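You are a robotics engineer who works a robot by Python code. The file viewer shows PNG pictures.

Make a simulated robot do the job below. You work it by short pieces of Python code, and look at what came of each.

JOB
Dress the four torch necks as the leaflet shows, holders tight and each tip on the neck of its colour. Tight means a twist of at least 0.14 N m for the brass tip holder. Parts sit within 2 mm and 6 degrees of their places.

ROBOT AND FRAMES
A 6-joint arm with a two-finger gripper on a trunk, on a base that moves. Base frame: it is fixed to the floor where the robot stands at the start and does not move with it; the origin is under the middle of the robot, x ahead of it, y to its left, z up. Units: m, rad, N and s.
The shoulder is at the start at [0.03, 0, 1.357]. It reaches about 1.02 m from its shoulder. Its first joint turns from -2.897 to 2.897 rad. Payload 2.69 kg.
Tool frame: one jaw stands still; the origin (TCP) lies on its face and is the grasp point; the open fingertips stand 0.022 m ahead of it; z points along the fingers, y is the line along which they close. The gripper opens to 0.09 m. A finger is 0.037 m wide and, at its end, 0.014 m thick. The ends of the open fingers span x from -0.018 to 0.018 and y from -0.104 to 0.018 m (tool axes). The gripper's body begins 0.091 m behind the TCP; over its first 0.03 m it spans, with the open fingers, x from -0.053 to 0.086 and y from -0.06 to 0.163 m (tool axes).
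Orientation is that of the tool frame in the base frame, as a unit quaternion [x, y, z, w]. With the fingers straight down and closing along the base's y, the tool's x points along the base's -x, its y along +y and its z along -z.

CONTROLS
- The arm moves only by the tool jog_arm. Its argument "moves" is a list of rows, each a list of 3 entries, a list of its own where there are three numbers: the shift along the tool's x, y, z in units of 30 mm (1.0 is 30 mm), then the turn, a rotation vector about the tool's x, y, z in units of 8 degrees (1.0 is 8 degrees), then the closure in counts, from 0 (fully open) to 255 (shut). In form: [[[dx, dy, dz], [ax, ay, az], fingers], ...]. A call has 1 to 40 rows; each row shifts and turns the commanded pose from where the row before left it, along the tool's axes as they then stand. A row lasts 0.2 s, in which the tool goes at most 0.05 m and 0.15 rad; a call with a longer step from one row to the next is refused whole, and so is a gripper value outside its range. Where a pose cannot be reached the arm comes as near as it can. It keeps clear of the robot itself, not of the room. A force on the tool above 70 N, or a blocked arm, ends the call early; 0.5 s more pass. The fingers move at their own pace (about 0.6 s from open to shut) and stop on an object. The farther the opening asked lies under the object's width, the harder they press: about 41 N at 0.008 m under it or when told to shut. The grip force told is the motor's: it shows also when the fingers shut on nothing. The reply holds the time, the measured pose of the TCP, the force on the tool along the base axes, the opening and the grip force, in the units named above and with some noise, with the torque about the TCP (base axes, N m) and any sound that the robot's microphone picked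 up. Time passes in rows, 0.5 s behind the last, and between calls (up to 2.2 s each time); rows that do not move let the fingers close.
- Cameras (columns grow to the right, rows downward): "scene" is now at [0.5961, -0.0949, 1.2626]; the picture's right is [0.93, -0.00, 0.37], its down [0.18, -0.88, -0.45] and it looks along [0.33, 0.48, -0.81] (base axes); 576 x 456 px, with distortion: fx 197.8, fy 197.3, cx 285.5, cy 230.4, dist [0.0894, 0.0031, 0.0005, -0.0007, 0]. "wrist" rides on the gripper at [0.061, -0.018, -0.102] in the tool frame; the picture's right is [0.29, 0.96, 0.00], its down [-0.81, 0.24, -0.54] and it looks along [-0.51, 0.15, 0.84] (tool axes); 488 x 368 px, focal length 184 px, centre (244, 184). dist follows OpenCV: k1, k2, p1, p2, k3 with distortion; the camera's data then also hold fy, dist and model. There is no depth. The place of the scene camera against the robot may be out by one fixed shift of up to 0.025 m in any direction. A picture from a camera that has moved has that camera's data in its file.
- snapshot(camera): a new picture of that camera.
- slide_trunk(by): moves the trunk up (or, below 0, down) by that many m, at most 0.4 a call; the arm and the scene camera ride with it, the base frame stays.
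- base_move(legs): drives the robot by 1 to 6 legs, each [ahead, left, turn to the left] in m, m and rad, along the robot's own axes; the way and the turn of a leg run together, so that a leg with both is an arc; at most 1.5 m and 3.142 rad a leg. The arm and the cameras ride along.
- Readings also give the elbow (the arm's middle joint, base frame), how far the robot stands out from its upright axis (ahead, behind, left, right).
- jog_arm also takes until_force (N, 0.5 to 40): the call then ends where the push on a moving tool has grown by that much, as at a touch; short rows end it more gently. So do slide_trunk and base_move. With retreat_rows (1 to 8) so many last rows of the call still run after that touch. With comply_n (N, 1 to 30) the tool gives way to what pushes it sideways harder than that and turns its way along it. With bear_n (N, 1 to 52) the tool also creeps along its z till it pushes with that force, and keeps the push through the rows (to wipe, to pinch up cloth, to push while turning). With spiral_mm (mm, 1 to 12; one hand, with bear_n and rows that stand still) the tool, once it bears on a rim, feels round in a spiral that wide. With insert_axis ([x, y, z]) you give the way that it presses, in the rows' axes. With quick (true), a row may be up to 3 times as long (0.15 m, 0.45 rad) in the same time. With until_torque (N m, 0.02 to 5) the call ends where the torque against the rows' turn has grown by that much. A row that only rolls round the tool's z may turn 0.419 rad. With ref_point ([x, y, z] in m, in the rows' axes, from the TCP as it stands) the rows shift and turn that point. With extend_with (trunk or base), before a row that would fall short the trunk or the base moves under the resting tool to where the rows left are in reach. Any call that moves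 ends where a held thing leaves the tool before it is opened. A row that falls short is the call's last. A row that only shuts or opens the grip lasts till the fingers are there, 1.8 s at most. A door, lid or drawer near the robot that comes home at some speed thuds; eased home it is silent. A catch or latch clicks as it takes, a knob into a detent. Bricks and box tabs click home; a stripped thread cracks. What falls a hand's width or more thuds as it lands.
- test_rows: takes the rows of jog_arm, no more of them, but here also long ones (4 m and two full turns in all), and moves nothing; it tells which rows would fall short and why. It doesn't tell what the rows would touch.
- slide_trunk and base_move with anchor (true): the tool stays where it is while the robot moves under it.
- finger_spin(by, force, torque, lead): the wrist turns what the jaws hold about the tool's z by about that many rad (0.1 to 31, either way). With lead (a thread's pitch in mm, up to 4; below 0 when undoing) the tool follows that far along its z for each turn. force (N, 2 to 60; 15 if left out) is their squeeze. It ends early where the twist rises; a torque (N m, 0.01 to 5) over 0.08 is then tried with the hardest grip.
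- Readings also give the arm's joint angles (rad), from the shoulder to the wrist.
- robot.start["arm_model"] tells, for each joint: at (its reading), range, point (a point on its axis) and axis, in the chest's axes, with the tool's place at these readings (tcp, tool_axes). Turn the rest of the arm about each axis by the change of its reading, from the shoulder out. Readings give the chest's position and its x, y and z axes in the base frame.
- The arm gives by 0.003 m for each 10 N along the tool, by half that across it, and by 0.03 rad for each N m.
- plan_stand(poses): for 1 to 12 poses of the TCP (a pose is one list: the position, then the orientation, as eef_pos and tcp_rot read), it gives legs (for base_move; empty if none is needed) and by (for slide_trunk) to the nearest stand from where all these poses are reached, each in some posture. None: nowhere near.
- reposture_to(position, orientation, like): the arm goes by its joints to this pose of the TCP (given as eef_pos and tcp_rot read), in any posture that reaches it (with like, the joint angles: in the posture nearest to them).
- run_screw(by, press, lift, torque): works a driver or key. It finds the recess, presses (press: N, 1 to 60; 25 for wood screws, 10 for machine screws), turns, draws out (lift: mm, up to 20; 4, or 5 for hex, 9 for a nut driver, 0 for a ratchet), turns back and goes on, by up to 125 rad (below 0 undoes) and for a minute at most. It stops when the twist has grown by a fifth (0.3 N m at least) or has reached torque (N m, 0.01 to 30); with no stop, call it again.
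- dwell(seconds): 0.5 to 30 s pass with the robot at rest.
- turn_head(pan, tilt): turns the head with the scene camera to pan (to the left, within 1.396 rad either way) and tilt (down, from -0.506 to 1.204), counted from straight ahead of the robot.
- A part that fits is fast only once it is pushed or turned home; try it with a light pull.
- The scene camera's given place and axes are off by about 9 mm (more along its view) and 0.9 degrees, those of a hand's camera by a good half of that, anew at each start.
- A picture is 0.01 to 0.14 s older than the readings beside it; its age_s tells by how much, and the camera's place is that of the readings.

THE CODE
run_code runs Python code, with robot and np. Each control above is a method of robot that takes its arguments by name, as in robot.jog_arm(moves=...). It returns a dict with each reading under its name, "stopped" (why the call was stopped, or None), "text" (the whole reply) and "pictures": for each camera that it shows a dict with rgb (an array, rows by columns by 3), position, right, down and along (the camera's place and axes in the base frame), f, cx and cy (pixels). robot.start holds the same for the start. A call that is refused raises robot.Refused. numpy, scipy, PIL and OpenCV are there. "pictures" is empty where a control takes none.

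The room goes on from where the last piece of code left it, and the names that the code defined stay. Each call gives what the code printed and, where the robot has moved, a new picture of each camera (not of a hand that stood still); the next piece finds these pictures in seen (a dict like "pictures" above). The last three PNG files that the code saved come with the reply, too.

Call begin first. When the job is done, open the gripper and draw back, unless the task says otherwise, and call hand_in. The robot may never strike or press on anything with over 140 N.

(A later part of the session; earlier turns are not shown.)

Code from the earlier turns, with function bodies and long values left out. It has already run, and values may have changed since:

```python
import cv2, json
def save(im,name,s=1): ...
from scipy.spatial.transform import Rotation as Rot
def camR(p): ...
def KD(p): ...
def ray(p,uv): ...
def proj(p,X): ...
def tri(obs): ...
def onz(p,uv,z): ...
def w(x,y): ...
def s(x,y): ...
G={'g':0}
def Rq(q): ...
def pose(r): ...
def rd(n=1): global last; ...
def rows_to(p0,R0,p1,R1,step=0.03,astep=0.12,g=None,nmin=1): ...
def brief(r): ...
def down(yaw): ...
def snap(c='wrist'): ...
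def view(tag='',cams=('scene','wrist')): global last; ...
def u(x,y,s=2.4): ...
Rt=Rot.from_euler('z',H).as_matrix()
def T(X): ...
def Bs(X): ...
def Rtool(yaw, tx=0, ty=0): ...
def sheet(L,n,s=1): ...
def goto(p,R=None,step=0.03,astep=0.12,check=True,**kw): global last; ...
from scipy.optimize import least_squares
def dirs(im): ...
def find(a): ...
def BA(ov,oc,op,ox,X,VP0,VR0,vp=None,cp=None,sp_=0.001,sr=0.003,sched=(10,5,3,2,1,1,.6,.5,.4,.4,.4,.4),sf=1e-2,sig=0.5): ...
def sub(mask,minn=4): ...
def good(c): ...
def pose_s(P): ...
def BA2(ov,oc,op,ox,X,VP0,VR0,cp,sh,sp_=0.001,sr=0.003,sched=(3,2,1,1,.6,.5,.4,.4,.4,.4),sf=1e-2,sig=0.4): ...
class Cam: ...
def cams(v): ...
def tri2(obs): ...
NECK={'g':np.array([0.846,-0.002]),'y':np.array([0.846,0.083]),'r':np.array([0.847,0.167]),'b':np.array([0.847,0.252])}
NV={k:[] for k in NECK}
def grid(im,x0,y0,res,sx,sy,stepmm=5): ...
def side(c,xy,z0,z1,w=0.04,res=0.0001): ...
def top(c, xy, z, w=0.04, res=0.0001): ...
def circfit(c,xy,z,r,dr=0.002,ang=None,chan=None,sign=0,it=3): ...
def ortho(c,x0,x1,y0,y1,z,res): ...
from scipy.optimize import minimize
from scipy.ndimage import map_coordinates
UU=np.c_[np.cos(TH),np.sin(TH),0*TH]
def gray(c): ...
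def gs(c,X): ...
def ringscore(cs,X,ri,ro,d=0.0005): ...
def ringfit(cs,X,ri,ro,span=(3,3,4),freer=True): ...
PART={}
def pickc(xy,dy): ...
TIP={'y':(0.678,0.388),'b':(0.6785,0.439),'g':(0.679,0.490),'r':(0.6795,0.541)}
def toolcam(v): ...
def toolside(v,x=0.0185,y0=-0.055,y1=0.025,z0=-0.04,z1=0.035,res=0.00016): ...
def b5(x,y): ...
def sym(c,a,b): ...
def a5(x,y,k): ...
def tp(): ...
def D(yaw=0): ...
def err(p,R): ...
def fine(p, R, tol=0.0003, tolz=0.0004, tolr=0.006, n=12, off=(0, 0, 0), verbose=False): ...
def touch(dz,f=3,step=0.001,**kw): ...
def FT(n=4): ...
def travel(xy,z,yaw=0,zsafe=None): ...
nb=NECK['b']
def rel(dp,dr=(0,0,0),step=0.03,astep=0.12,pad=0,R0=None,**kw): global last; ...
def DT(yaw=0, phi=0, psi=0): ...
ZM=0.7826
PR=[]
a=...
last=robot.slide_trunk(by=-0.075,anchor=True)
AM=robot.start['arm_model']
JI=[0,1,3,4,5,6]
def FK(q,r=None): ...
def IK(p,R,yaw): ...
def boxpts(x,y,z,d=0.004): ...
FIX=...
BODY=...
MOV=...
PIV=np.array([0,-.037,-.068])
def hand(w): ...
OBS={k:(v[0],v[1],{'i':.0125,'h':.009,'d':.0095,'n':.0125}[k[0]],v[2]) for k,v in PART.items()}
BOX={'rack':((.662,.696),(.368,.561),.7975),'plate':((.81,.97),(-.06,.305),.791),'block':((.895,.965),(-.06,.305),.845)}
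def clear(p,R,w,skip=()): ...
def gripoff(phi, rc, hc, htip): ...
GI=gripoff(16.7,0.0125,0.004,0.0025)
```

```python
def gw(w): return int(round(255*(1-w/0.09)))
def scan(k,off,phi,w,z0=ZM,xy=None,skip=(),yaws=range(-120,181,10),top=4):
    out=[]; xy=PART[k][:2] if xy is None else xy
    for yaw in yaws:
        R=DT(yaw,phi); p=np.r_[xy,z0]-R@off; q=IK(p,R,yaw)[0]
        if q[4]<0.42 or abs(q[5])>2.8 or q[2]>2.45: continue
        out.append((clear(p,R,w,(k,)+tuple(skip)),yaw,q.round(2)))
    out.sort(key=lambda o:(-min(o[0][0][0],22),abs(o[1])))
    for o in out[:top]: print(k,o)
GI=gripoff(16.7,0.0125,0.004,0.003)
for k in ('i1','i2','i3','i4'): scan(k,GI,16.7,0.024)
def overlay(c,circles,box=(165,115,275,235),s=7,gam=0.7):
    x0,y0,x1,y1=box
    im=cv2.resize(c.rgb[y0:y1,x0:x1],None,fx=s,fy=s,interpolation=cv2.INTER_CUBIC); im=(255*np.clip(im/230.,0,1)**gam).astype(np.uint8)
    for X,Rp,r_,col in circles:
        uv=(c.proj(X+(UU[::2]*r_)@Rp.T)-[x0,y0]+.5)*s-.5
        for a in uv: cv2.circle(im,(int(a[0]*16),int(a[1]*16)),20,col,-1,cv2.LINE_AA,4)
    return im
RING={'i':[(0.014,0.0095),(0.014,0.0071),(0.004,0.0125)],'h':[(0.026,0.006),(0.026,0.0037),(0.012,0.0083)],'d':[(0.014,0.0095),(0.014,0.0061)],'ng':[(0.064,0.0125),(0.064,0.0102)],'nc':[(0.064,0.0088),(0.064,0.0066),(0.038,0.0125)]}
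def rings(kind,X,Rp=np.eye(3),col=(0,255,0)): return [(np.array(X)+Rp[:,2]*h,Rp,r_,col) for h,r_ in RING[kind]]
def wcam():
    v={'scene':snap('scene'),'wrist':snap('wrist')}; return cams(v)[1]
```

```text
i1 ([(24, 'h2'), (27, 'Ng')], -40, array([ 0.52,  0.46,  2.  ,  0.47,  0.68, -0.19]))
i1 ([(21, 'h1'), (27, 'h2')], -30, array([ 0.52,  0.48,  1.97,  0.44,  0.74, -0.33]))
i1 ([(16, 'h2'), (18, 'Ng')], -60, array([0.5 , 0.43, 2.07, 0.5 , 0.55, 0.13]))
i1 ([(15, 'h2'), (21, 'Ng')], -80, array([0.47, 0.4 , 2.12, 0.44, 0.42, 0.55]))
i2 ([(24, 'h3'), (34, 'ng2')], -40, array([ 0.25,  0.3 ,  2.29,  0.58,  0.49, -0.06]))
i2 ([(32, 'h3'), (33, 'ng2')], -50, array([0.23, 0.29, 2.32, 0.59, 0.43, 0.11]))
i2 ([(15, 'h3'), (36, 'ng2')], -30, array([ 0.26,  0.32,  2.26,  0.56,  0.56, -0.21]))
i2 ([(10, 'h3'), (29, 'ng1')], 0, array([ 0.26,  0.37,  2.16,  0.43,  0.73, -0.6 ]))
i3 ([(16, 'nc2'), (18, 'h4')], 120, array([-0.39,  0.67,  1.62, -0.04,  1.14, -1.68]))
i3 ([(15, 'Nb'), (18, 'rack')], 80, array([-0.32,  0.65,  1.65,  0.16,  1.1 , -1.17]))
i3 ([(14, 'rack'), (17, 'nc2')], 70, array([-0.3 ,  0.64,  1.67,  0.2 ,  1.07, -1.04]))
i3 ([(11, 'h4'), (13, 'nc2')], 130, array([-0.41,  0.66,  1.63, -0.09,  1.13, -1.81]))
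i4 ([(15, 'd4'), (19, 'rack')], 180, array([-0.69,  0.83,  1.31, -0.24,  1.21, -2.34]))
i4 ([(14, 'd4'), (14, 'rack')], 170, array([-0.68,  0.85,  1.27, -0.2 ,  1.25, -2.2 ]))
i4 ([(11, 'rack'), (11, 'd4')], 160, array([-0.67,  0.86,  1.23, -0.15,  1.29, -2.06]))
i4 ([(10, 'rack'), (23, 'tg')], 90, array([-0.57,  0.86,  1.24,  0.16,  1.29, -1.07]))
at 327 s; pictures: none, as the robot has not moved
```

```python
def moveto(p,R,zsafe=1.0):
    a,b=tp()
    if zsafe-a[2]>0.002: goto(Bs((a[0],a[1],zsafe)),step=0.02)
    # turn in two stages so that the yaw never wraps the wrong way
    y0=np.degrees(np.arctan2(-b[0,1],b[1,1])); y1=np.degrees(np.arctan2(-R[0,1],R[1,1]))
    if y0<-150: y0+=360
    if y1<-150: y1+=360
    if abs(y1-y0)>150: goto(Bs(((a[0]+p[0])/2,(a[1]+p[1])/2,zsafe)),Rtool((y0+y1)/2))
    goto(Bs((p[0],p[1],zsafe)),Rt@R)
    if zsafe-p[2]>0.002: goto(Bs(p),Rt@R,step=0.02)
def approach(X,off,R,w,hover,gap=0.0003,zsafe=1.0):
    # X: bottom centre of the part; off: where it is to lie in the tool
    G['g']=gw(w); X=np.array(X,float)
    u_=R[:,1].copy(); u_[2]=0; u_/=np.linalg.norm(u_)
    Xg=X+u_*gap
    moveto(Xg+[0,0,hover+0.01]-R@off,R,zsafe)
    print('hover',fine(Xg+u_*0.001+[0,0,hover],R,off=off,tol=0.0005,tolz=0.001,tolr=0.005))
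    return Xg
def lower(Xg,off,R,z1=0.004):
    a,b=tp(); dz=(a+b@off)[2]-Xg[2]-z1
    r=touch(dz,f=3,step=0.002)
    if r['stopped']: print('touched on the way',brief(r),tp()[0]+tp()[1]@off-Xg); return False
    print('near',fine(Xg+[0,0,z1*0.6],R,off=off,tol=0.0003,tolz=0.001,tolr=0.006))
    print('final',fine(Xg,R,off=off,tol=0.0004,tolz=0.0003,tolr=0.008,n=6),FT(3)[0]); return True
k='i2'; R=DT(-40,16.7); X=np.r_[PART[k][:2],ZM]
Xg=approach(X,GI,R,0.024,0.018,zsafe=0.95)
c=wcam(); im1=overlay(c,rings('i',X))
lower(Xg,GI,R); c=wcam(); im2=overlay(c,rings('i',X)); save(np.hstack([im1,im2]),'a.png'); print(brief(last),last['joint angles'])
```

```text
hover (array([-0.0038, -0.1373,  0.204 ]), array([-3.0948,  2.319 , -1.6163]), 12)
near (array([-0.0242,  0.0599, -0.1814]), array([-3.3745,  2.2007, -1.17  ]), 1)
final (array([ 0.2611,  0.1611, -0.6455]), array([ 2.6007, -3.3142, -1.628 ]), 6) [-3.648   0.1918  9.75  ]
t=346.3 p=[0.6203, 0.1941, 0.8072] q=[0.261, 0.955, 0.138, 0.036] F=[-3.63, -0.41, 9.75] T=[-0.21, 0.21, -0.06] w=0.0236 gf=0.1 stop=None [0.241, 0.293, 0.0, 2.293, 0.565, 0.494, -0.037]
at 346 s; pictures: scene, wrist, a.png
```

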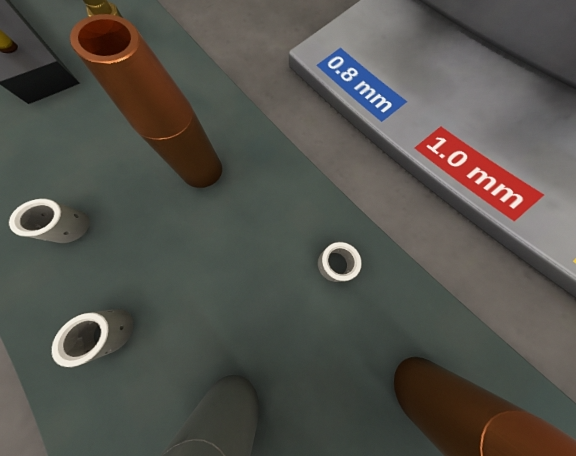

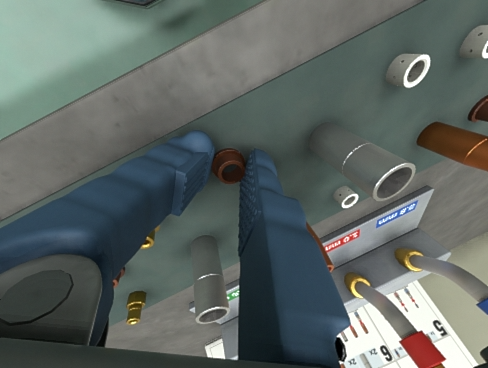

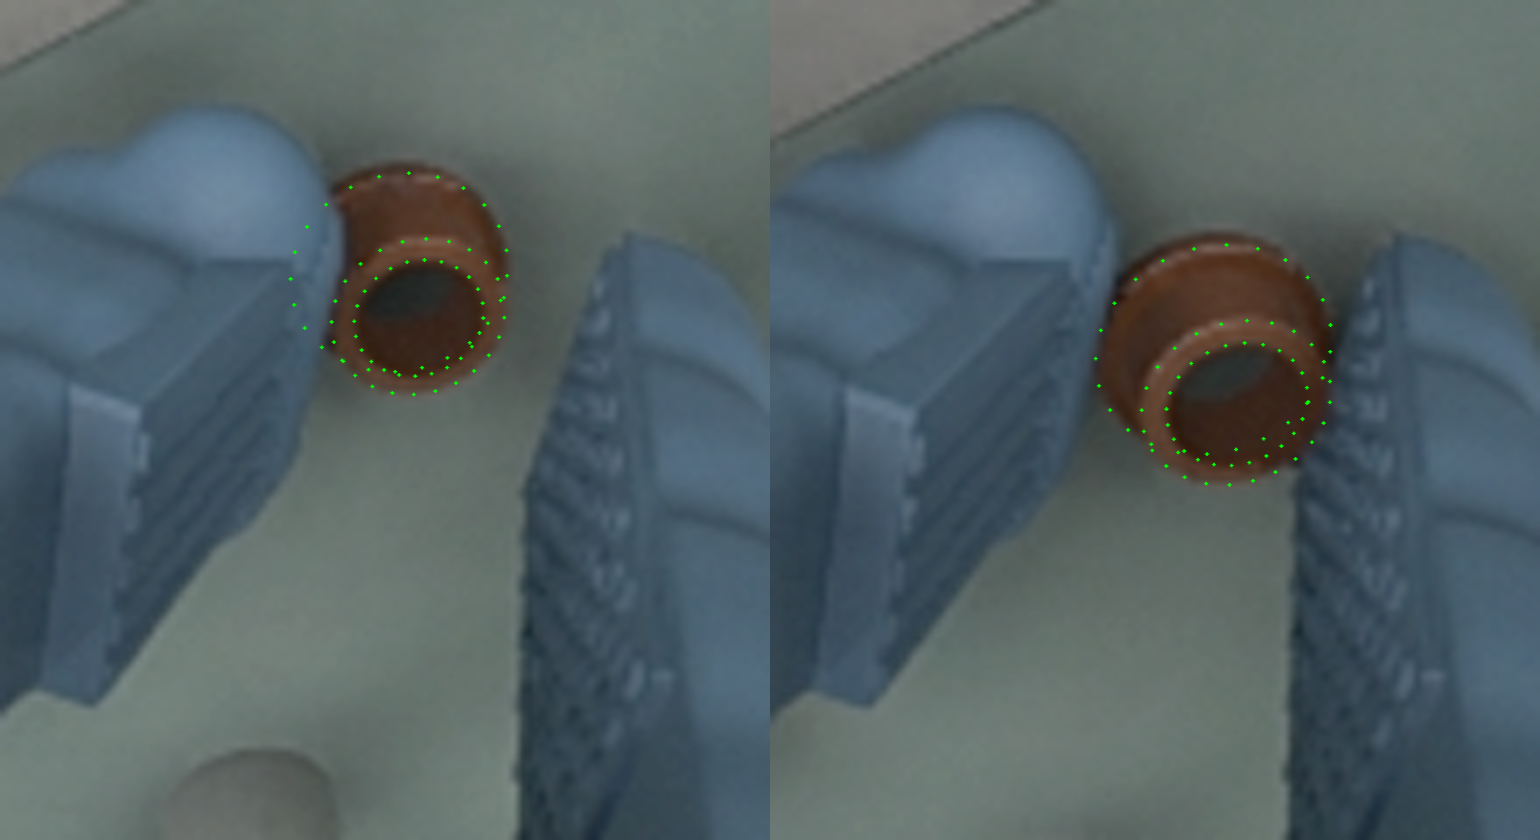

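```python
def ease(target=1.0,n=4):
    for i in range(n):
        F,_=FT(3)
        if F[2]<target+1.0: break
        rel([0,0,(F[2]-target)*0.0003])
    return F
print(ease(1.5),tp()[0]+tp()[1]@GI-Xg)
def grip(w):
    G['g']=gw(w) if w>0 else 255; rd(1); rd(2); print('grip',brief(last))
grip(0.017)
a,b=tp(); OFF=b.T@(X-a); RP=b.T.copy(); print(OFF)
c=wcam(); im1=overlay(c,rings('i',X))
rel([0,0,0.02],step=0.005,pad=2); print(brief(last))
def heldim(kind,c=None):
    c=wcam() if c is None else c
    return overlay(c,rings(kind,c.tp+c.tR@OFF,c.tR@RP))
im2=heldim('i'); save(np.hstack([im1,im2]),'a.png')
```

```text
[-0.2679 -0.4521  0.72  ] [ 0.0007 -0.0001  0.0012]
grip t=350.7 p=[0.6203, 0.1965, 0.8084] q=[0.264, 0.953, 0.142, 0.038] F=[-0.35, -0.02, -0.35] T=[-0.02, -0.02, 0.02] w=0.0188 gf=5.6 stop=None
[ 0.0003 -0.0144  0.0224]
t=352.0 p=[0.6203, 0.1947, 0.8285] q=[0.264, 0.953, 0.142, 0.038] F=[0.24, -0.22, 0.05] T=[0.01, -0.01, 0.0] w=0.0188 gf=5.9 stop=None
at 352 s; pictures: scene, wrist, a.png
```

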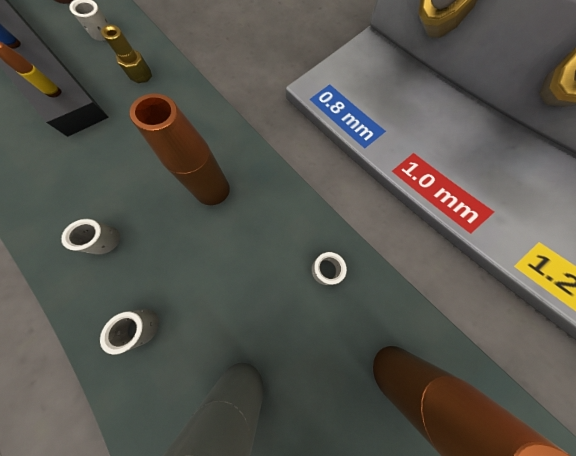

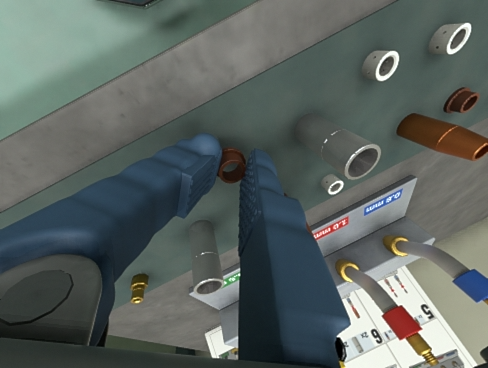

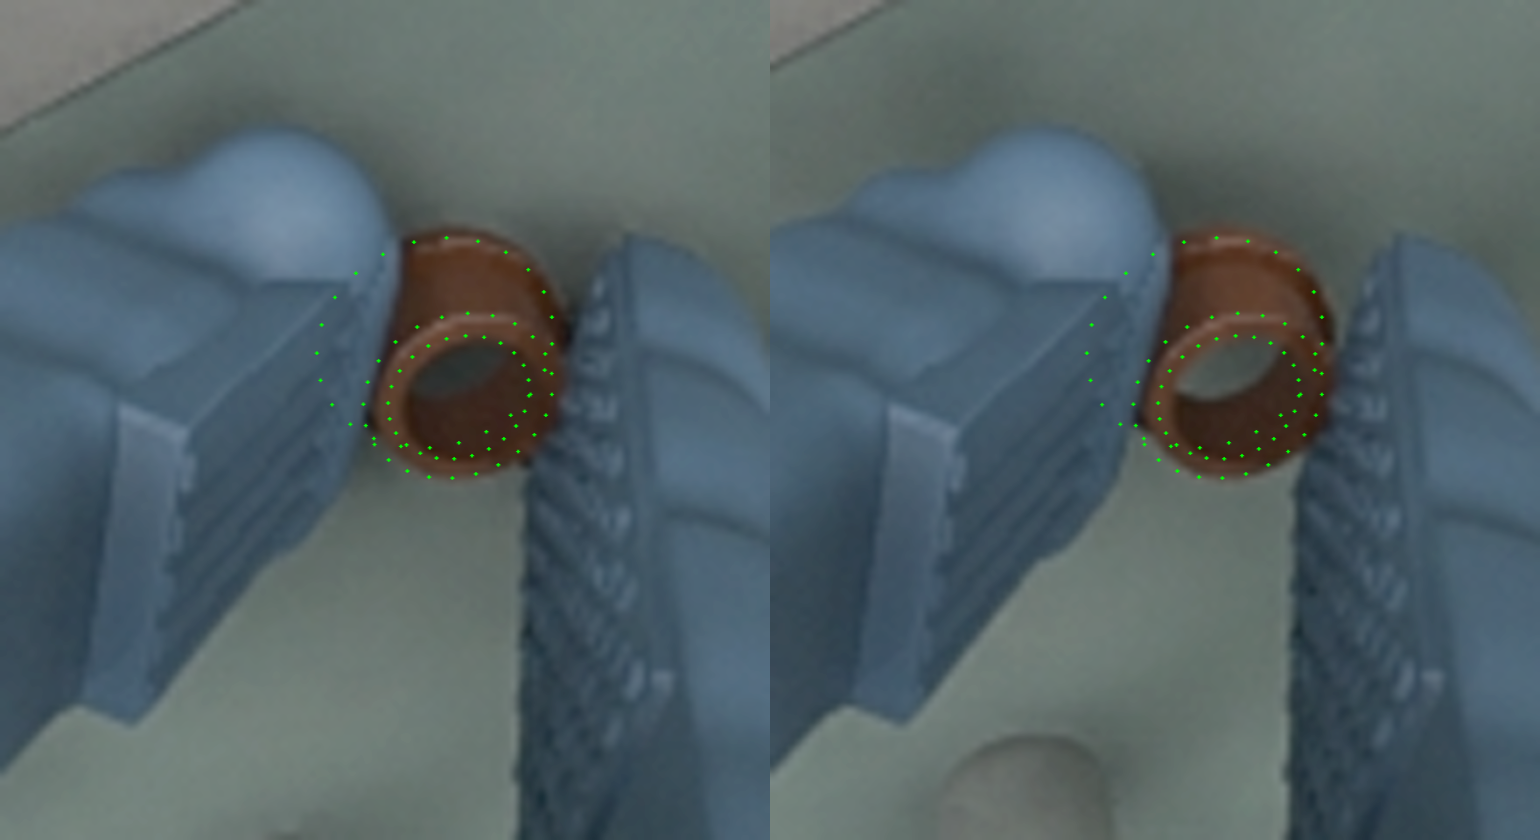

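```python
grip(0.0145)
def edgescore(c,X,Rp,r_,sign,sel=None,d=0.0004):
    U=UU@Rp.T
    if sel is not None: U=U[sel]
    v=gs(c,X+U[None]*np.array([r_-d,r_+d])[:,None,None]); g=v[1]-v[0]
    return np.tanh((np.abs(g) if sign==0 else sign*g)/3).mean()
def fitheld(kind,c=None,verbose=True):
    global OFF
    c=wcam() if c is None else c
    Rp=c.tR@RP; X0_=c.tp+c.tR@OFF; h,ro=RING[kind][0]; ri=RING[kind][1][1]
    def sc(q):
        X=X0_+Rp@np.array([q[0],q[1],h*1000])/1000
        return edgescore(c,X,Rp,ri,1)+edgescore(c,X,Rp,ro,-1)
    best=max((sc((a,b)),a,b) for a in np.arange(-3,3.1,.5) for b in np.arange(-3,3.1,.5)); q0=np.array(best[1:])
    f=minimize(lambda q:-sc(q),q0,method='Nelder-Mead',options=dict(initial_simplex=q0+np.r_[np.zeros((1,2)),np.eye(2)*.3],xatol=.01))
    d=RP@np.r_[f.x,0]/1000; OFF=OFF+d
    if verbose: print('held shift (tool)',d*1000,'OFF',OFF*1000,'score %.2f'%-f.fun)
    return c
c=fitheld('i'); RING['i'].append((0,0.0071)); im1=heldim('i',c)
a,b=tp(); R=DT(-40,16.7)
nb=NECK['b']
for yaw in (-40,-20,0):
    R_=DT(yaw,16.7); p=np.r_[nb,0.914]-R_@OFF; print(yaw,clear(p,R_,0.026,('Nb',)),IK(p,R_,yaw)[0])
Rn=DT(-20,16.7)
moveto(np.r_[nb,0.95]-Rn@OFF,Rn,zsafe=0.99); print(brief(last))
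c=fitheld('i'); im2=heldim('i',c); save(np.hstack([im1,im2]),'a.png')
```

```text
grip t=353.1 p=[0.6203, 0.1951, 0.8284] q=[0.263, 0.954, 0.142, 0.038] F=[0.33, -0.13, -0.34] T=[-0.03, -0.04, 0.01] w=0.0179 gf=18.2 stop=None
held shift (tool) [0.7029 1.4591 0.4433] OFF [  0.9656 -12.9134  22.8058] score 0.21
-40 [(21, 'Nr'), (77, 'block')] [-0.1192  0.5191  1.4891  0.2485  0.9336  0.6894]
-20 [(15, 'Nr'), (77, 'block')] [-0.0982  0.5627  1.4161  0.3037  1.0548  0.3112]
0 [(16, 'Nr'), (75, 'block')] [-0.0894  0.6166  1.3236  0.3143  1.1928 -0.0258]
t=358.7 p=[0.7977, 0.3929, 0.9765] q=[0.09, 0.986, 0.143, 0.014] F=[0.2, 1.2, -0.1] T=[0.04, 0.0, -0.02] w=0.0179 gf=17.9 stop=None
held shift (tool) [-3.1427  0.5025  0.1484] OFF [ -2.1771 -12.4108  22.9542] score 0.61
at 359 s; pictures: scene, wrist, a.png
```

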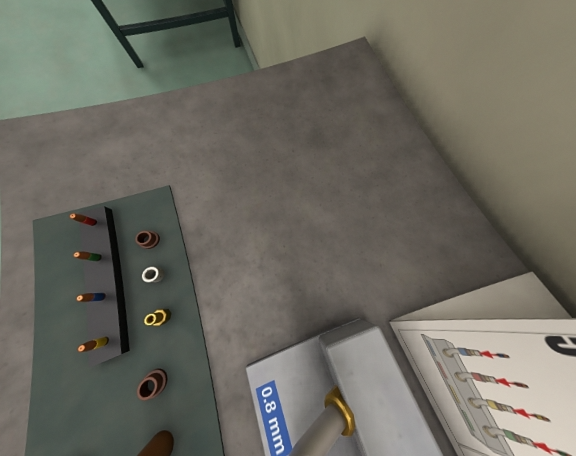

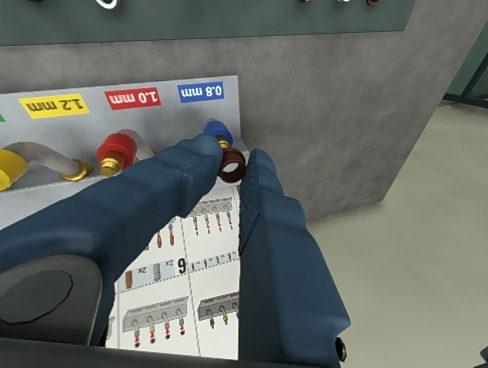

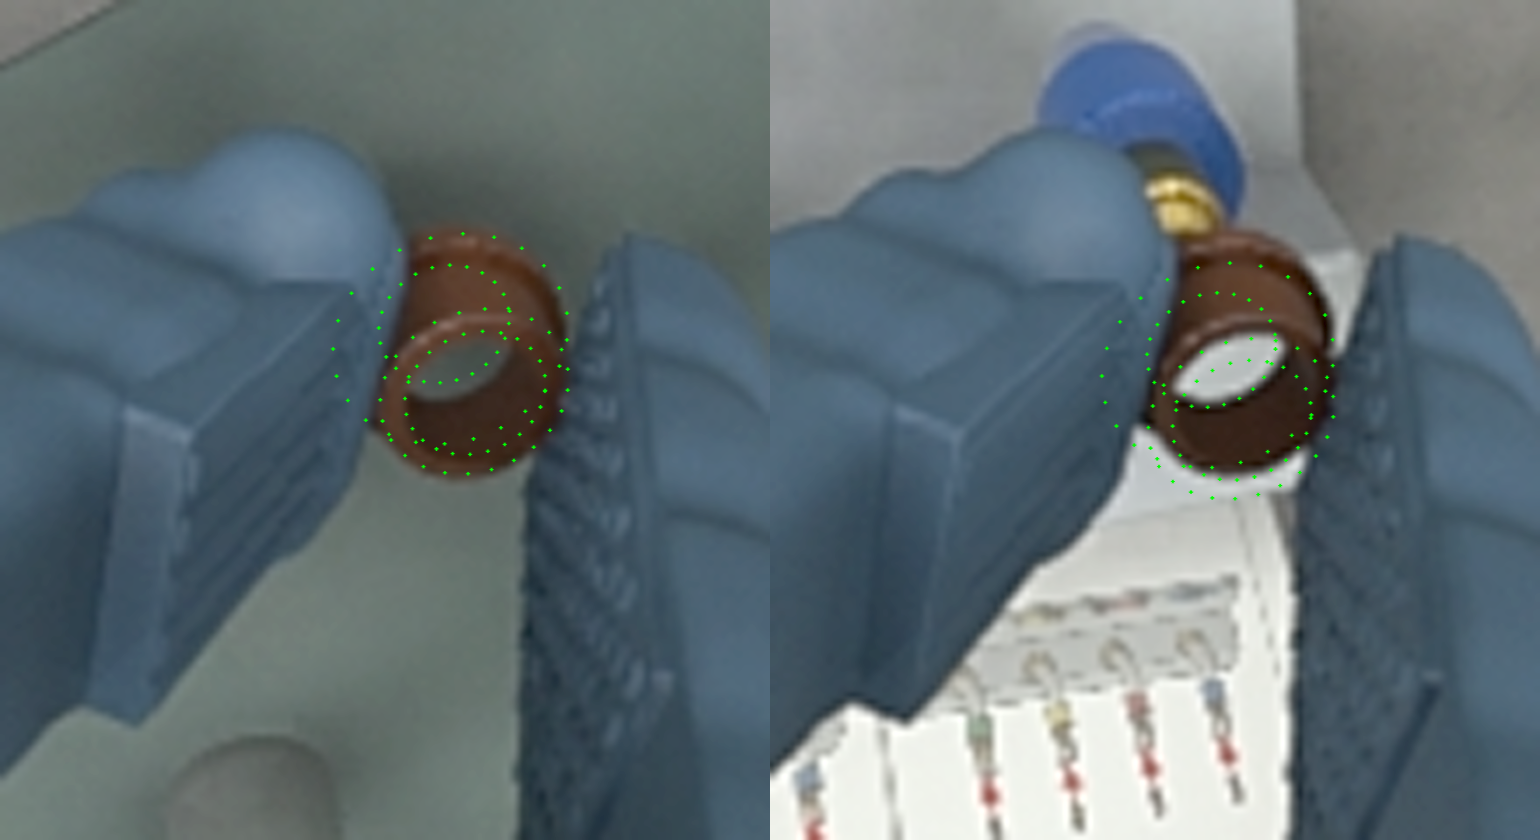

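```python
PROF={'i':[(0,.004,.0073,.0125),(.004,.014,.0071,.0095)],'h':[(0,.012,.0037,.0083),(.012,.026,.0037,.0059)],'d':[(0,.014,.0061,.0095)],
 'ng':[(0,.064,.0102,.0125)],'nc':[(0,.038,.0102,.0125),(.038,.051,.009,.011),(.051,.064,.0066,.0093)]}
EDGES={'i':[(.014,.0095),(.014,.0071),(.004,.0125),(0,.0125)],'h':[(.026,.0059),(.026,.0037),(.012,.0083)],'d':[(.014,.0095),(.014,.0061),(0,.0095),(0,.0061)],
 'ng':[(.064,.0125),(.064,.0102),(0,.0125)],'nc':[(.064,.0088),(.064,.0066),(0,.0125)]}
TH2=np.radians(np.arange(0,360,5)); U2=np.c_[np.cos(TH2),np.sin(TH2),0*TH2]
def modelpts(kind,c,X,Rp):
    o=Rp.T@(c.o-X); P=[];N=[]
    for h,r_ in EDGES[kind]: P.append(U2*r_+[0,0,h]);N.append(np.cross([0,0,1],U2))
    az=np.arctan2(o[1],o[0]); dd=np.hypot(o[0],o[1])
    for h0,h1,ri,ro in PROF[kind]:
        if kind=='nc' and h0>0: continue
        for sg in (1,-1):
            t=az+sg*np.arccos(min(1,ro/dd)); hs=np.arange(h0+.0007,h1,.0015)
            P.append(np.c_[0*hs+ro*np.cos(t),0*hs+ro*np.sin(t),hs]); N.append(np.tile([0,0,1.],(len(hs),1)))
    P=np.vstack(P);N=np.vstack(N); d=o-P; d/=np.linalg.norm(d,axis=1,keepdims=True)
    Q=P[:,None]+d[:,None]*np.arange(.0006,.08,.0004)[None,:,None]; rr=np.hypot(Q[...,0],Q[...,1]); hid=np.zeros(len(P),bool)
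    for h0,h1,ri,ro in PROF[kind]: hid|=((Q[...,2]>h0+1e-4)&(Q[...,2]<h1-1e-4)&(rr>ri+2e-4)&(rr<ro-2e-4)).any(1)
    return P[~hid],N[~hid]
def rgbup(c):
    if not hasattr(c,'up'): c.up=cv2.resize(np.sqrt(c.rgb.astype(np.float32)),None,fx=4,fy=4,interpolation=cv2.INTER_CUBIC)
    return c.up
def rs(c,uv):
    q=((uv+.5)*4-.5); im=rgbup(c)
    return np.stack([map_coordinates(im[...,j],[q[...,1],q[...,0]],order=1,mode='nearest') for j in range(3)],-1)
def isblue(v): v=v**2; return (v[...,2]>1.3*v[...,0])&(v[...,1]>1.12*v[...,0])&(v[...,2]>1.1*v[...,1])
def fitpart(kind,c,X,Rp,tilt=False,rng=2.0):
    P,N=modelpts(kind,c,X,Rp)
    def pose_(q):
        dR=Rot.from_rotvec([q[2]*.1,q[3]*.1,0]).as_matrix() if len(q)>2 else np.eye(3); m=np.array([0,0,PROF[kind][-1][1]*.6])
        return X+Rp@(np.r_[q[:2],0]/1000+m-dR@m),Rp@dR
    def sc(q):
        X_,R_=pose_(q); uv=c.proj(X_+P@R_.T); t=c.proj(X_+(P+N*1e-4)@R_.T)-uv; t/=np.linalg.norm(t,axis=1,keepdims=True)+1e-12; n=np.c_[t[:,1],-t[:,0]]
        a,b=rs(c,uv+n*.6),rs(c,uv-n*.6); g=np.linalg.norm(a-b,axis=1)
        return (np.log1p(g/0.7)*~(isblue(a)|isblue(b))).mean()
    best=max((sc((a,b)),a,b) for a in np.arange(-rng,rng+.1,.5) for b in np.arange(-rng,rng+.1,.5)); q0=np.array(best[1:])
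    for n in ((2,4) if tilt else (2,)):
        q0=np.r_[q0,np.zeros(n-len(q0))]
        f=minimize(lambda q:-sc(q),q0,method='Nelder-Mead',options=dict(initial_simplex=q0+np.r_[np.zeros((1,n)),np.eye(n)*.3],xatol=.01)); q0=f.x
    return pose_(f.x)+(f.x,-f.fun)
def drawpart(kind,c,X,Rp,box=(180,120,275,215),s=8):
    x0,y0,x1,y1=box; im=cv2.resize(c.rgb[y0:y1,x0:x1],None,fx=s,fy=s,interpolation=cv2.INTER_CUBIC); im=(255*np.clip(im/230.,0,1)**.7).astype(np.uint8)
    P,_=modelpts(kind,c,X,Rp); uv=(c.proj(X+P[::2]@Rp.T)-[x0,y0]+.5)*s-.5
    for a in uv: cv2.circle(im,(int(a[0]*16),int(a[1]*16)),20,(0,255,0),-1,cv2.LINE_AA,4)
    return im
OFF=np.array([0.0003,-0.0130,0.0228])
def inhand(kind,c=None,tilt=False,update=False,box=(180,120,275,215),s=8):
    global OFF,RP
    c=wcam() if c is None else c
    X_,R_,q,s_=fitpart(kind,c,c.tp+c.tR@OFF,c.tR@RP,tilt); o=c.tR.T@(X_-c.tp)
    print('in hand',o*1000,'change',(o-OFF)*1000,'axis',(c.tR.T@R_)[:,2],'score %.2f'%s_)
    if update: OFF=o; RP=c.tR.T@R_
    return drawpart(kind,c,X_,R_,box,s)
c=wcam(); save(np.hstack([inhand('i',c),inhand('i',c,tilt=True)]),'a.png'); print(RP[:,2])
```

```text
in hand [  0.5506 -12.9192  22.8248] change [0.2506 0.0808 0.0248] axis [ 0.0012  0.2901 -0.957 ] score 1.25
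in hand [ -0.0328 -12.9145  22.8134] change [-0.3328  0.0855  0.0134] axis [ 0.0507  0.3064 -0.9505] score 1.30
[ 0.0012  0.2901 -0.957 ]
at 359 s; pictures: a.png
```

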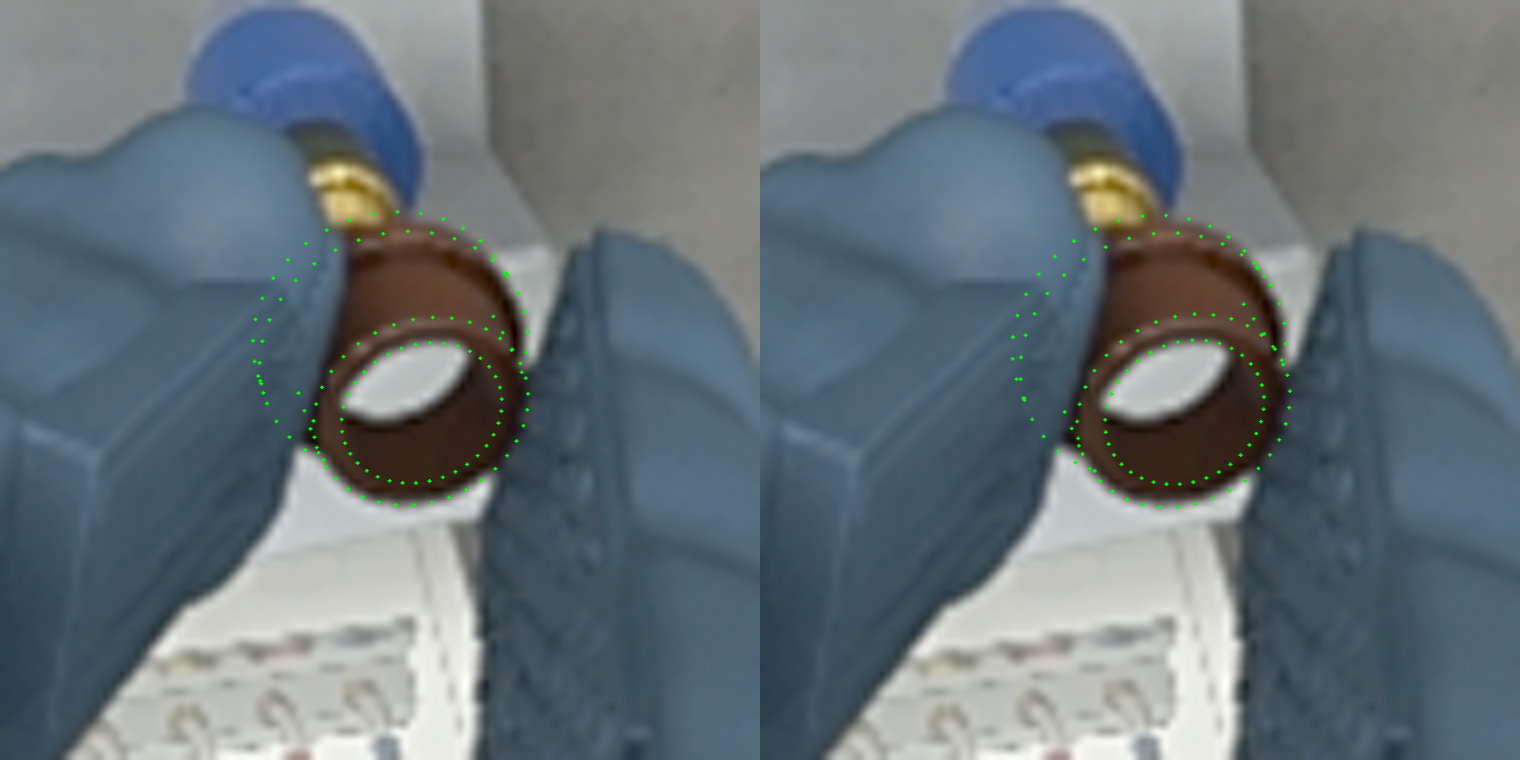

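```python
OFF=np.array([0.0003,-0.0129,0.0228])
def where(n):
    a,b=tp(); X=a+b@OFF; return (X-np.r_[n,0])*1000
def stat(n,tag='',k=3):
    F,Tq=FT(k); snd=[l for l in last['text'].split('\n') if 'sound' in l or 'heard' in l]
    print(tag,where(n).round(2),'F',F.round(1),'T',Tq.round(2),'w',last['gripper_width'],last['grasp_force'],snd if snd else ''); return F
KNOWN=('time_s','eef_pos','tcp_rot','contact_force','mean force','torque','gripper_width','grasp_force','joint angles','elbow','joints allow','trunk travel','robot x','stands out','chest','head pan')
_jog=robot.jog_arm
def extra(r):
    for l in r['text'].split('\n'):
        if not l.startswith(KNOWN) and 'as much as was asked' not in l: print('   >>',l)
def rel(dp,dr=(0,0,0),step=0.03,astep=0.12,pad=0,R0=None,**kw):
    global last
    if R0 is None: R0=Rt.T@pose(last)[1]
    rows=rows_to(np.zeros(3),R0,np.array(dp,float),Rot.from_rotvec(dr).as_matrix()@R0,step,astep)+[[[0,0,0],[0,0,0],G['g']]]*pad
    last=robot.jog_arm(moves=rows,**kw); extra(last); return last
def rd(n=1):
    global last
    last=robot.jog_arm(moves=[[[0,0,0],[0,0,0],G['g']]]*n); extra(last); return last
n=NECK['b']
print(fine(np.r_[n,0.941],Rn,off=OFF,tol=0.0005,tolz=0.001,tolr=0.006))
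r=touch(0.009,f=3,step=0.002); print(r['stopped']); 
print(fine(np.r_[n,0.9305],Rn,off=OFF,tol=0.00025,tolz=0.0008,tolr=0.008)); stat(n,'above')
r=touch(0.019,f=4,step=0.001); print(r['stopped']); stat(n,'in')
save(inhand('i'),'a.png')
```

```text
(array([-0.2212,  0.1476,  0.0289]), array([ 3.4303, -0.3799, -0.2233]), 5)
None
(array([ 0.0845,  0.2284, -0.2024]), array([ 3.8017, -0.2246, -0.1466]), 5)
above [ -0.17  -0.19 930.67] F [-0.2  0.2 -0.2] T [-0.03 -0.02 -0.02] w 0.0179 18.1 
stopped in row 19: the force on the tool changed by as much as was asked; the commanded pose now lies on the row's line, as far along as the tool got
in [ -0.29  -0.2  914.48] F [1.4 0.6 1.2] T [ 0.   -0.03  0.05] w 0.0179 18.4 
in hand [ -0.356  -12.3504  22.9658] change [-0.656   0.5496  0.1658] axis [ 0.0012  0.2901 -0.957 ] score 1.34
at 372 s; pictures: scene, wrist, a.png
```

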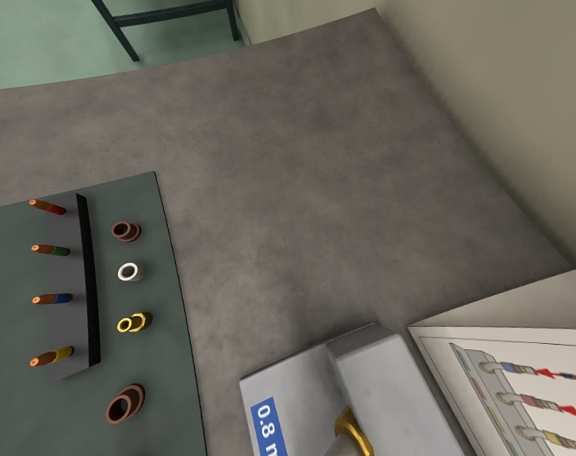

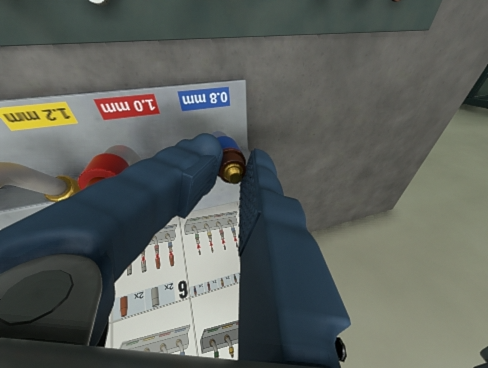

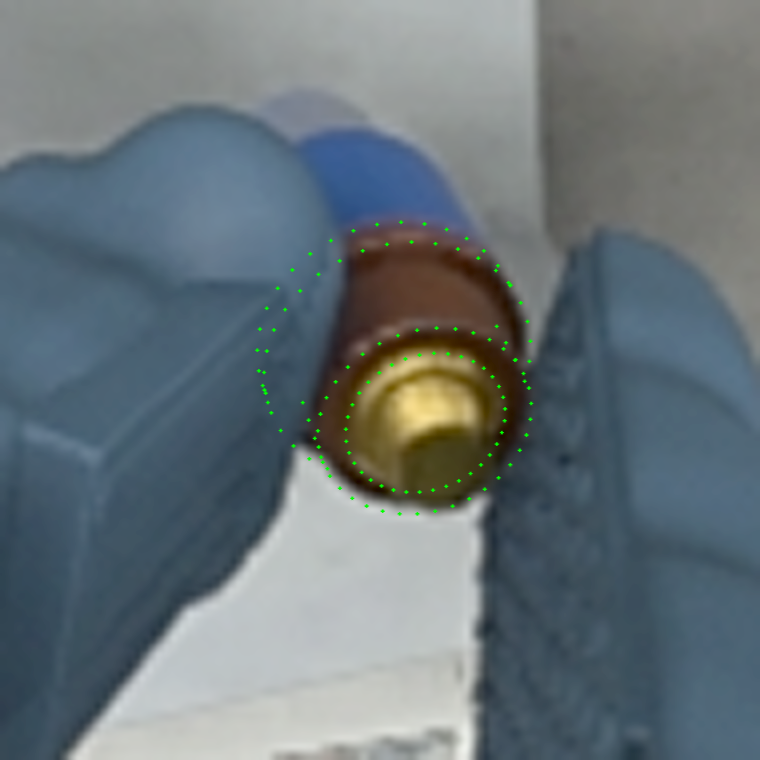

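```python
r=touch(0.006,f=10,step=0.001); stat(n,'press')
rel([0,0,-0.002],step=0.001,pad=2); stat(n,'press2')
ease(1.0); stat(n,'eased')
def release(w,back=0.001,up=0.03):
    G['g']=gw(w); rd(1); rd(1); a,b=tp(); u_=b[:,1].copy(); u_[2]=0; u_/=np.linalg.norm(u_)
    rel(u_*back,pad=1); F,_=FT(3)
    r=rel([0,0,up],step=0.003,until_force=4); print('released',F.round(1),r['stopped'],brief(r))
release(0.026)
c=wcam(); X_,R_,q,s_=fitpart('i',c,np.r_[n,0.914],np.eye(3)); print(q,s_); save(drawpart('i',c,np.r_[n,0.914],np.eye(3),box=(170,100,275,205)),'a.png')
```

```text
press [ -0.03   0.19 914.46] F [ 0.7 -0.7  1.2] T [-0.01 -0.01 -0.04] w 0.0179 17.7 
press2 [ -0.11   0.19 914.43] F [0.6 0.8 4.8] T [-0.   -0.03  0.  ] w 0.0179 17.7 
eased [ -0.26  -0.01 914.49] F [0.7 0.7 1.5] T [ 0.06 -0.02 -0.01] w 0.0179 18.1 
released [-0.1  0.1  0. ] None t=383.7 p=[0.7962, 0.394, 0.9703] q=[0.09, 0.986, 0.143, 0.014] F=[-0.7, 0.2, -0.3] T=[0.01, 0.01, 0.02] w=0.026 gf=0.1 stop=None
[ 0.7112 -0.0665] 1.348249912261963
at 384 s; pictures: scene, wrist, a.png
```

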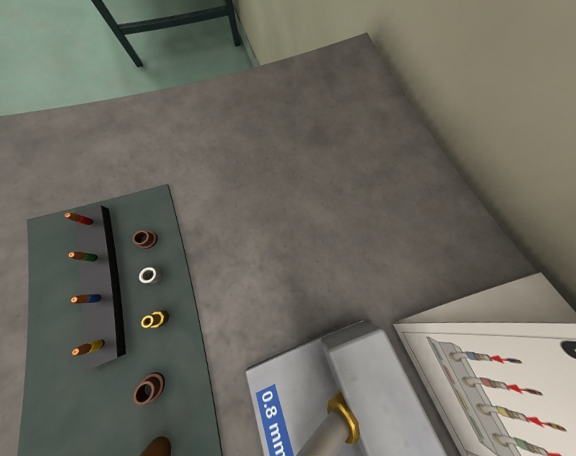

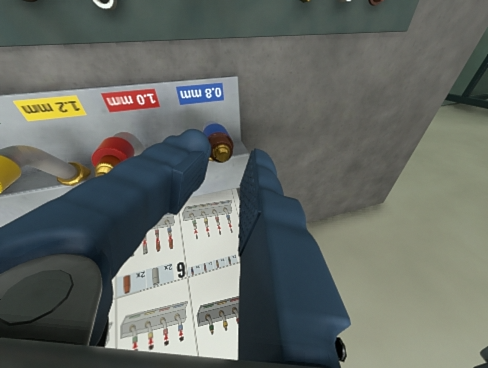

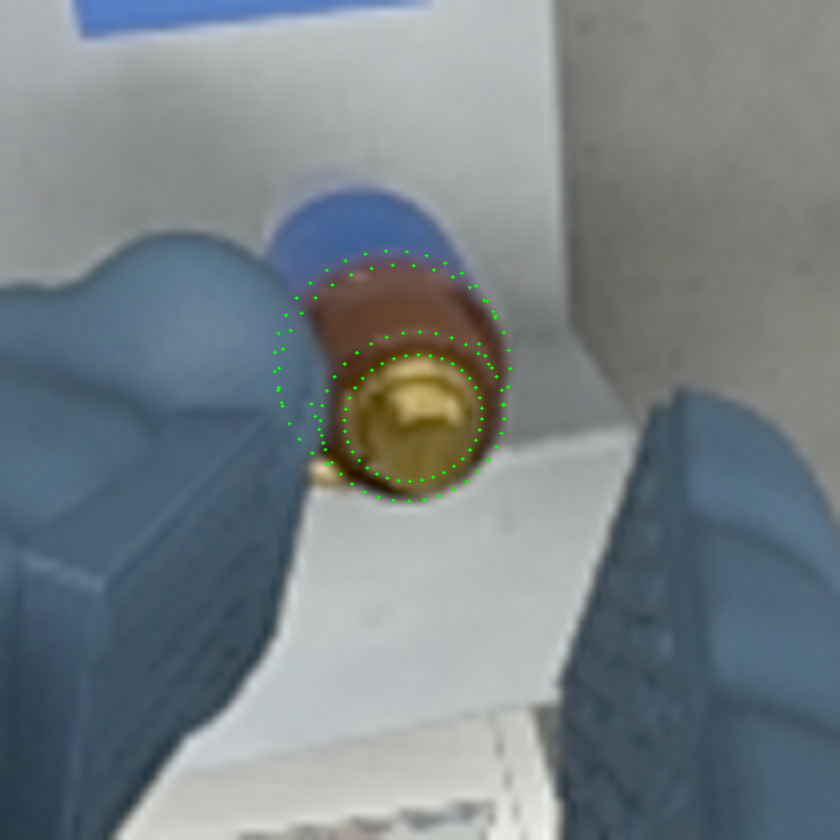

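```python
def sideview(k,z=0.945,zs=1.03,dy=0.0):
    p=np.array([0.755,NECK[k][1]-0.132+dy,z]); R=Rt.T@Rtool(0,0,-28)
    a,b=tp()
    if abs(a[0]-0.755)<0.01 and Rot.from_matrix(R@b.T).magnitude()<0.03: goto(Bs(p),Rt@R)
    else: moveto(p,R,zs)
    return cams(view('side '+k))[0]
c=sideview('b',zs=1.0); save(np.hstack([side(c,NECK['b'],0.885,0.96),side(cams(NV['b'][0])[0],NECK['b'],0.885,0.96)]),'a.png'); print(last['joint angles'])
```

```text
[0.028, 0.136, 0.0, 2.087, 0.03, 0.424, -0.047]
at 388 s; pictures: scene, wrist, a.png
```

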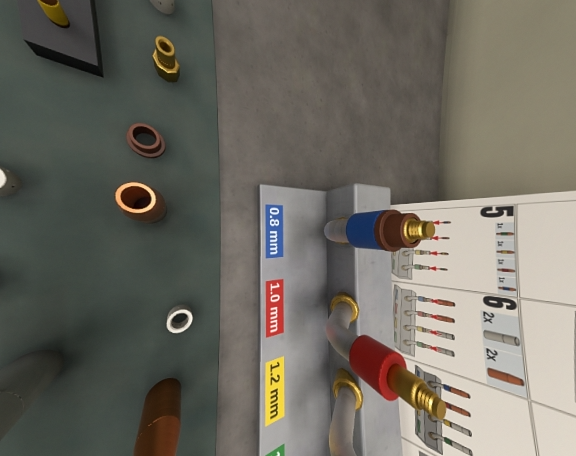

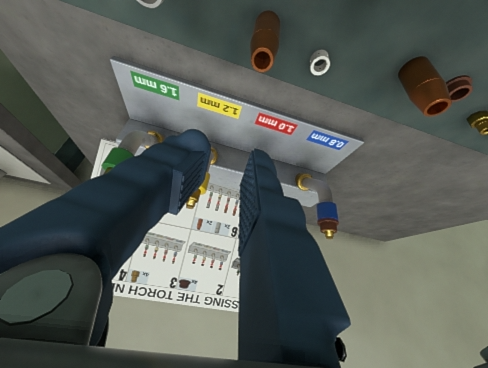

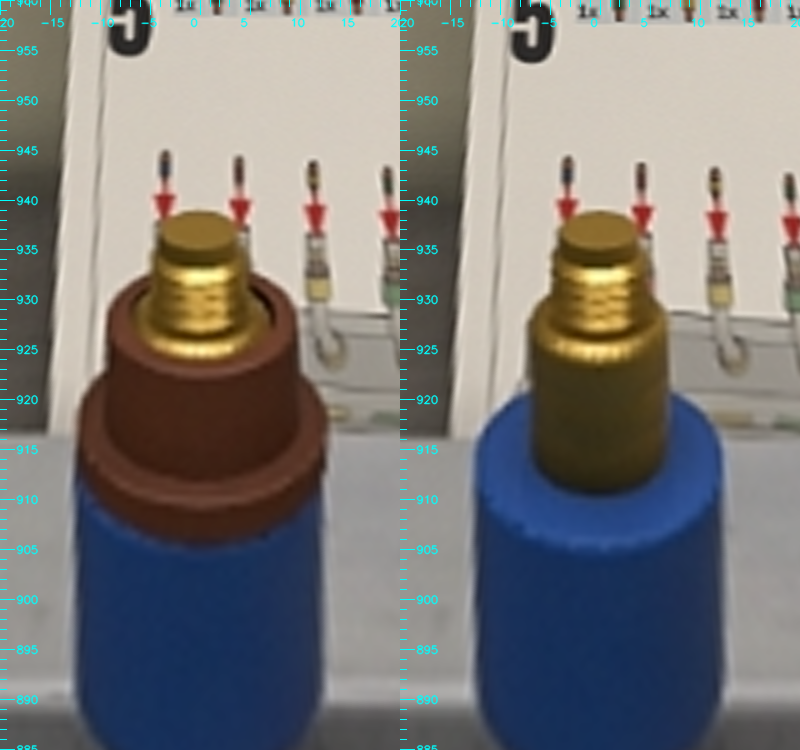

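```python
GI=gripoff(16.7,0.0095,0.014,0.0041); print(GI)
def onpad(X,rc,hc,ypad=0.0001):
    # pose in the tool of an upright part at X after it has slid against the fixed pad
    global OFF,RP
    a,b=tp(); u_=b[:,1].copy(); u_[2]=0; u_/=np.linalg.norm(u_)
    y=(b.T@(X+u_*rc+[0,0,hc]-a))[1]; s_=(ypad-y)/(b[:,1]@u_)
    OFF=b.T@(X+u_*s_-a); RP=b.T.copy(); print('slid %.2f'%(s_*1000),'OFF',OFF*1000)
def pick_ins(k,yaw,zsafe=1.0):
    R=DT(yaw,16.7); X=np.r_[PART[k][:2],ZM]
    Xg=approach(X,GI,R,0.0235,0.018,zsafe=zsafe)
    c=wcam(); print('seen offset',fitpart('i',c,X,np.eye(3))[2:])
    if not lower(Xg,GI,R): raise RuntimeError('touch')
    ease(1.0); grip(0.0148); onpad(X,0.0095,0.014); OBS.pop(k,None)
    r=rel([0,0,0.03],step=0.005,pad=1); print(brief(last))
    return inhand('i',tilt=True)
def over(nk,R,z,zsafe=1.0):
    moveto(np.r_[NECK[nk],z]-R@OFF,R,zsafe)
def upright(yaw):  # tool orientation that keeps the held part upright
    R=DT(yaw); ax=R@RP[:,2]; rv=np.cross(ax,[0,0,1]); s_=np.linalg.norm(rv)
    return Rot.from_rotvec(rv/max(s_,1e-9)*np.arcsin(s_)).as_matrix()@R
def place_ins(nk,R):
    n=NECK[nk]
    print(fine(np.r_[n,0.941],R,off=OFF,tol=0.0005,tolz=0.001,tolr=0.006))
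    r=touch(0.009,f=3,step=0.002)
    if r['stopped']: stat(n,'early'); raise RuntimeError('early touch')
    print(fine(np.r_[n,0.9305],R,off=OFF,tol=0.00025,tolz=0.0008,tolr=0.008))
    r=touch(0.020,f=5,step=0.001); stat(n,'in')
    if where(n)[2]>915.2: raise RuntimeError('not down')
    rel([0,0,-0.003],step=0.001,pad=2); stat(n,'press'); ease(1.0); release(0.026)
    OBS['N'+nk]=(n[0],n[1],.0125,.937)
im1=pick_ins('i1',-40)
Rn=upright(-20); over('g',Rn,0.95); save(np.hstack([im1,inhand('i',tilt=True)]),'a.png')
```

```text
[ 0.     -0.0131  0.0227]
hover (array([ 0.1157, -0.0274,  0.1867]), array([0.8344, 0.888 , 0.3468]), 1)
seen offset (array([0.2925, 0.1779]), np.float64(1.1136144399642944))
near (array([ 0.1908,  0.0406, -0.4366]), array([1.198 , 0.9794, 0.1817]), 5)
final (array([0.0935, 0.0589, 0.1608]), array([1.158 , 0.8939, 0.1008]), 4) [ 0.1809 -0.2531 -0.23  ]
grip t=403.4 p=[0.6857, 0.0617, 0.8077] q=[0.261, 0.954, 0.14, 0.038] F=[0.08, -0.32, 0.3] T=[-0.01, -0.02, 0.0] w=0.0182 gf=15.1 stop=None
slid 0.10 OFF [  0.0978 -13.02    22.2827]
t=405.1 p=[0.6853, 0.0611, 0.8382] q=[0.259, 0.955, 0.14, 0.038] F=[-0.4, -0.5, 1.2] T=[0.0, -0.02, 0.0] w=0.0182 gf=14.5 stop=None
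in hand [ -0.3977 -13.004   22.2838] change [-0.4956  0.016   0.0011] axis [ 0.0284  0.2927 -0.9558] score 1.07
in hand [ -0.476  -13.0592  22.2609] change [-0.5739 -0.0392 -0.0218] axis [ 0.0458  0.2999 -0.9529] score 1.32
at 410 s; pictures: scene, wrist, a.png
```

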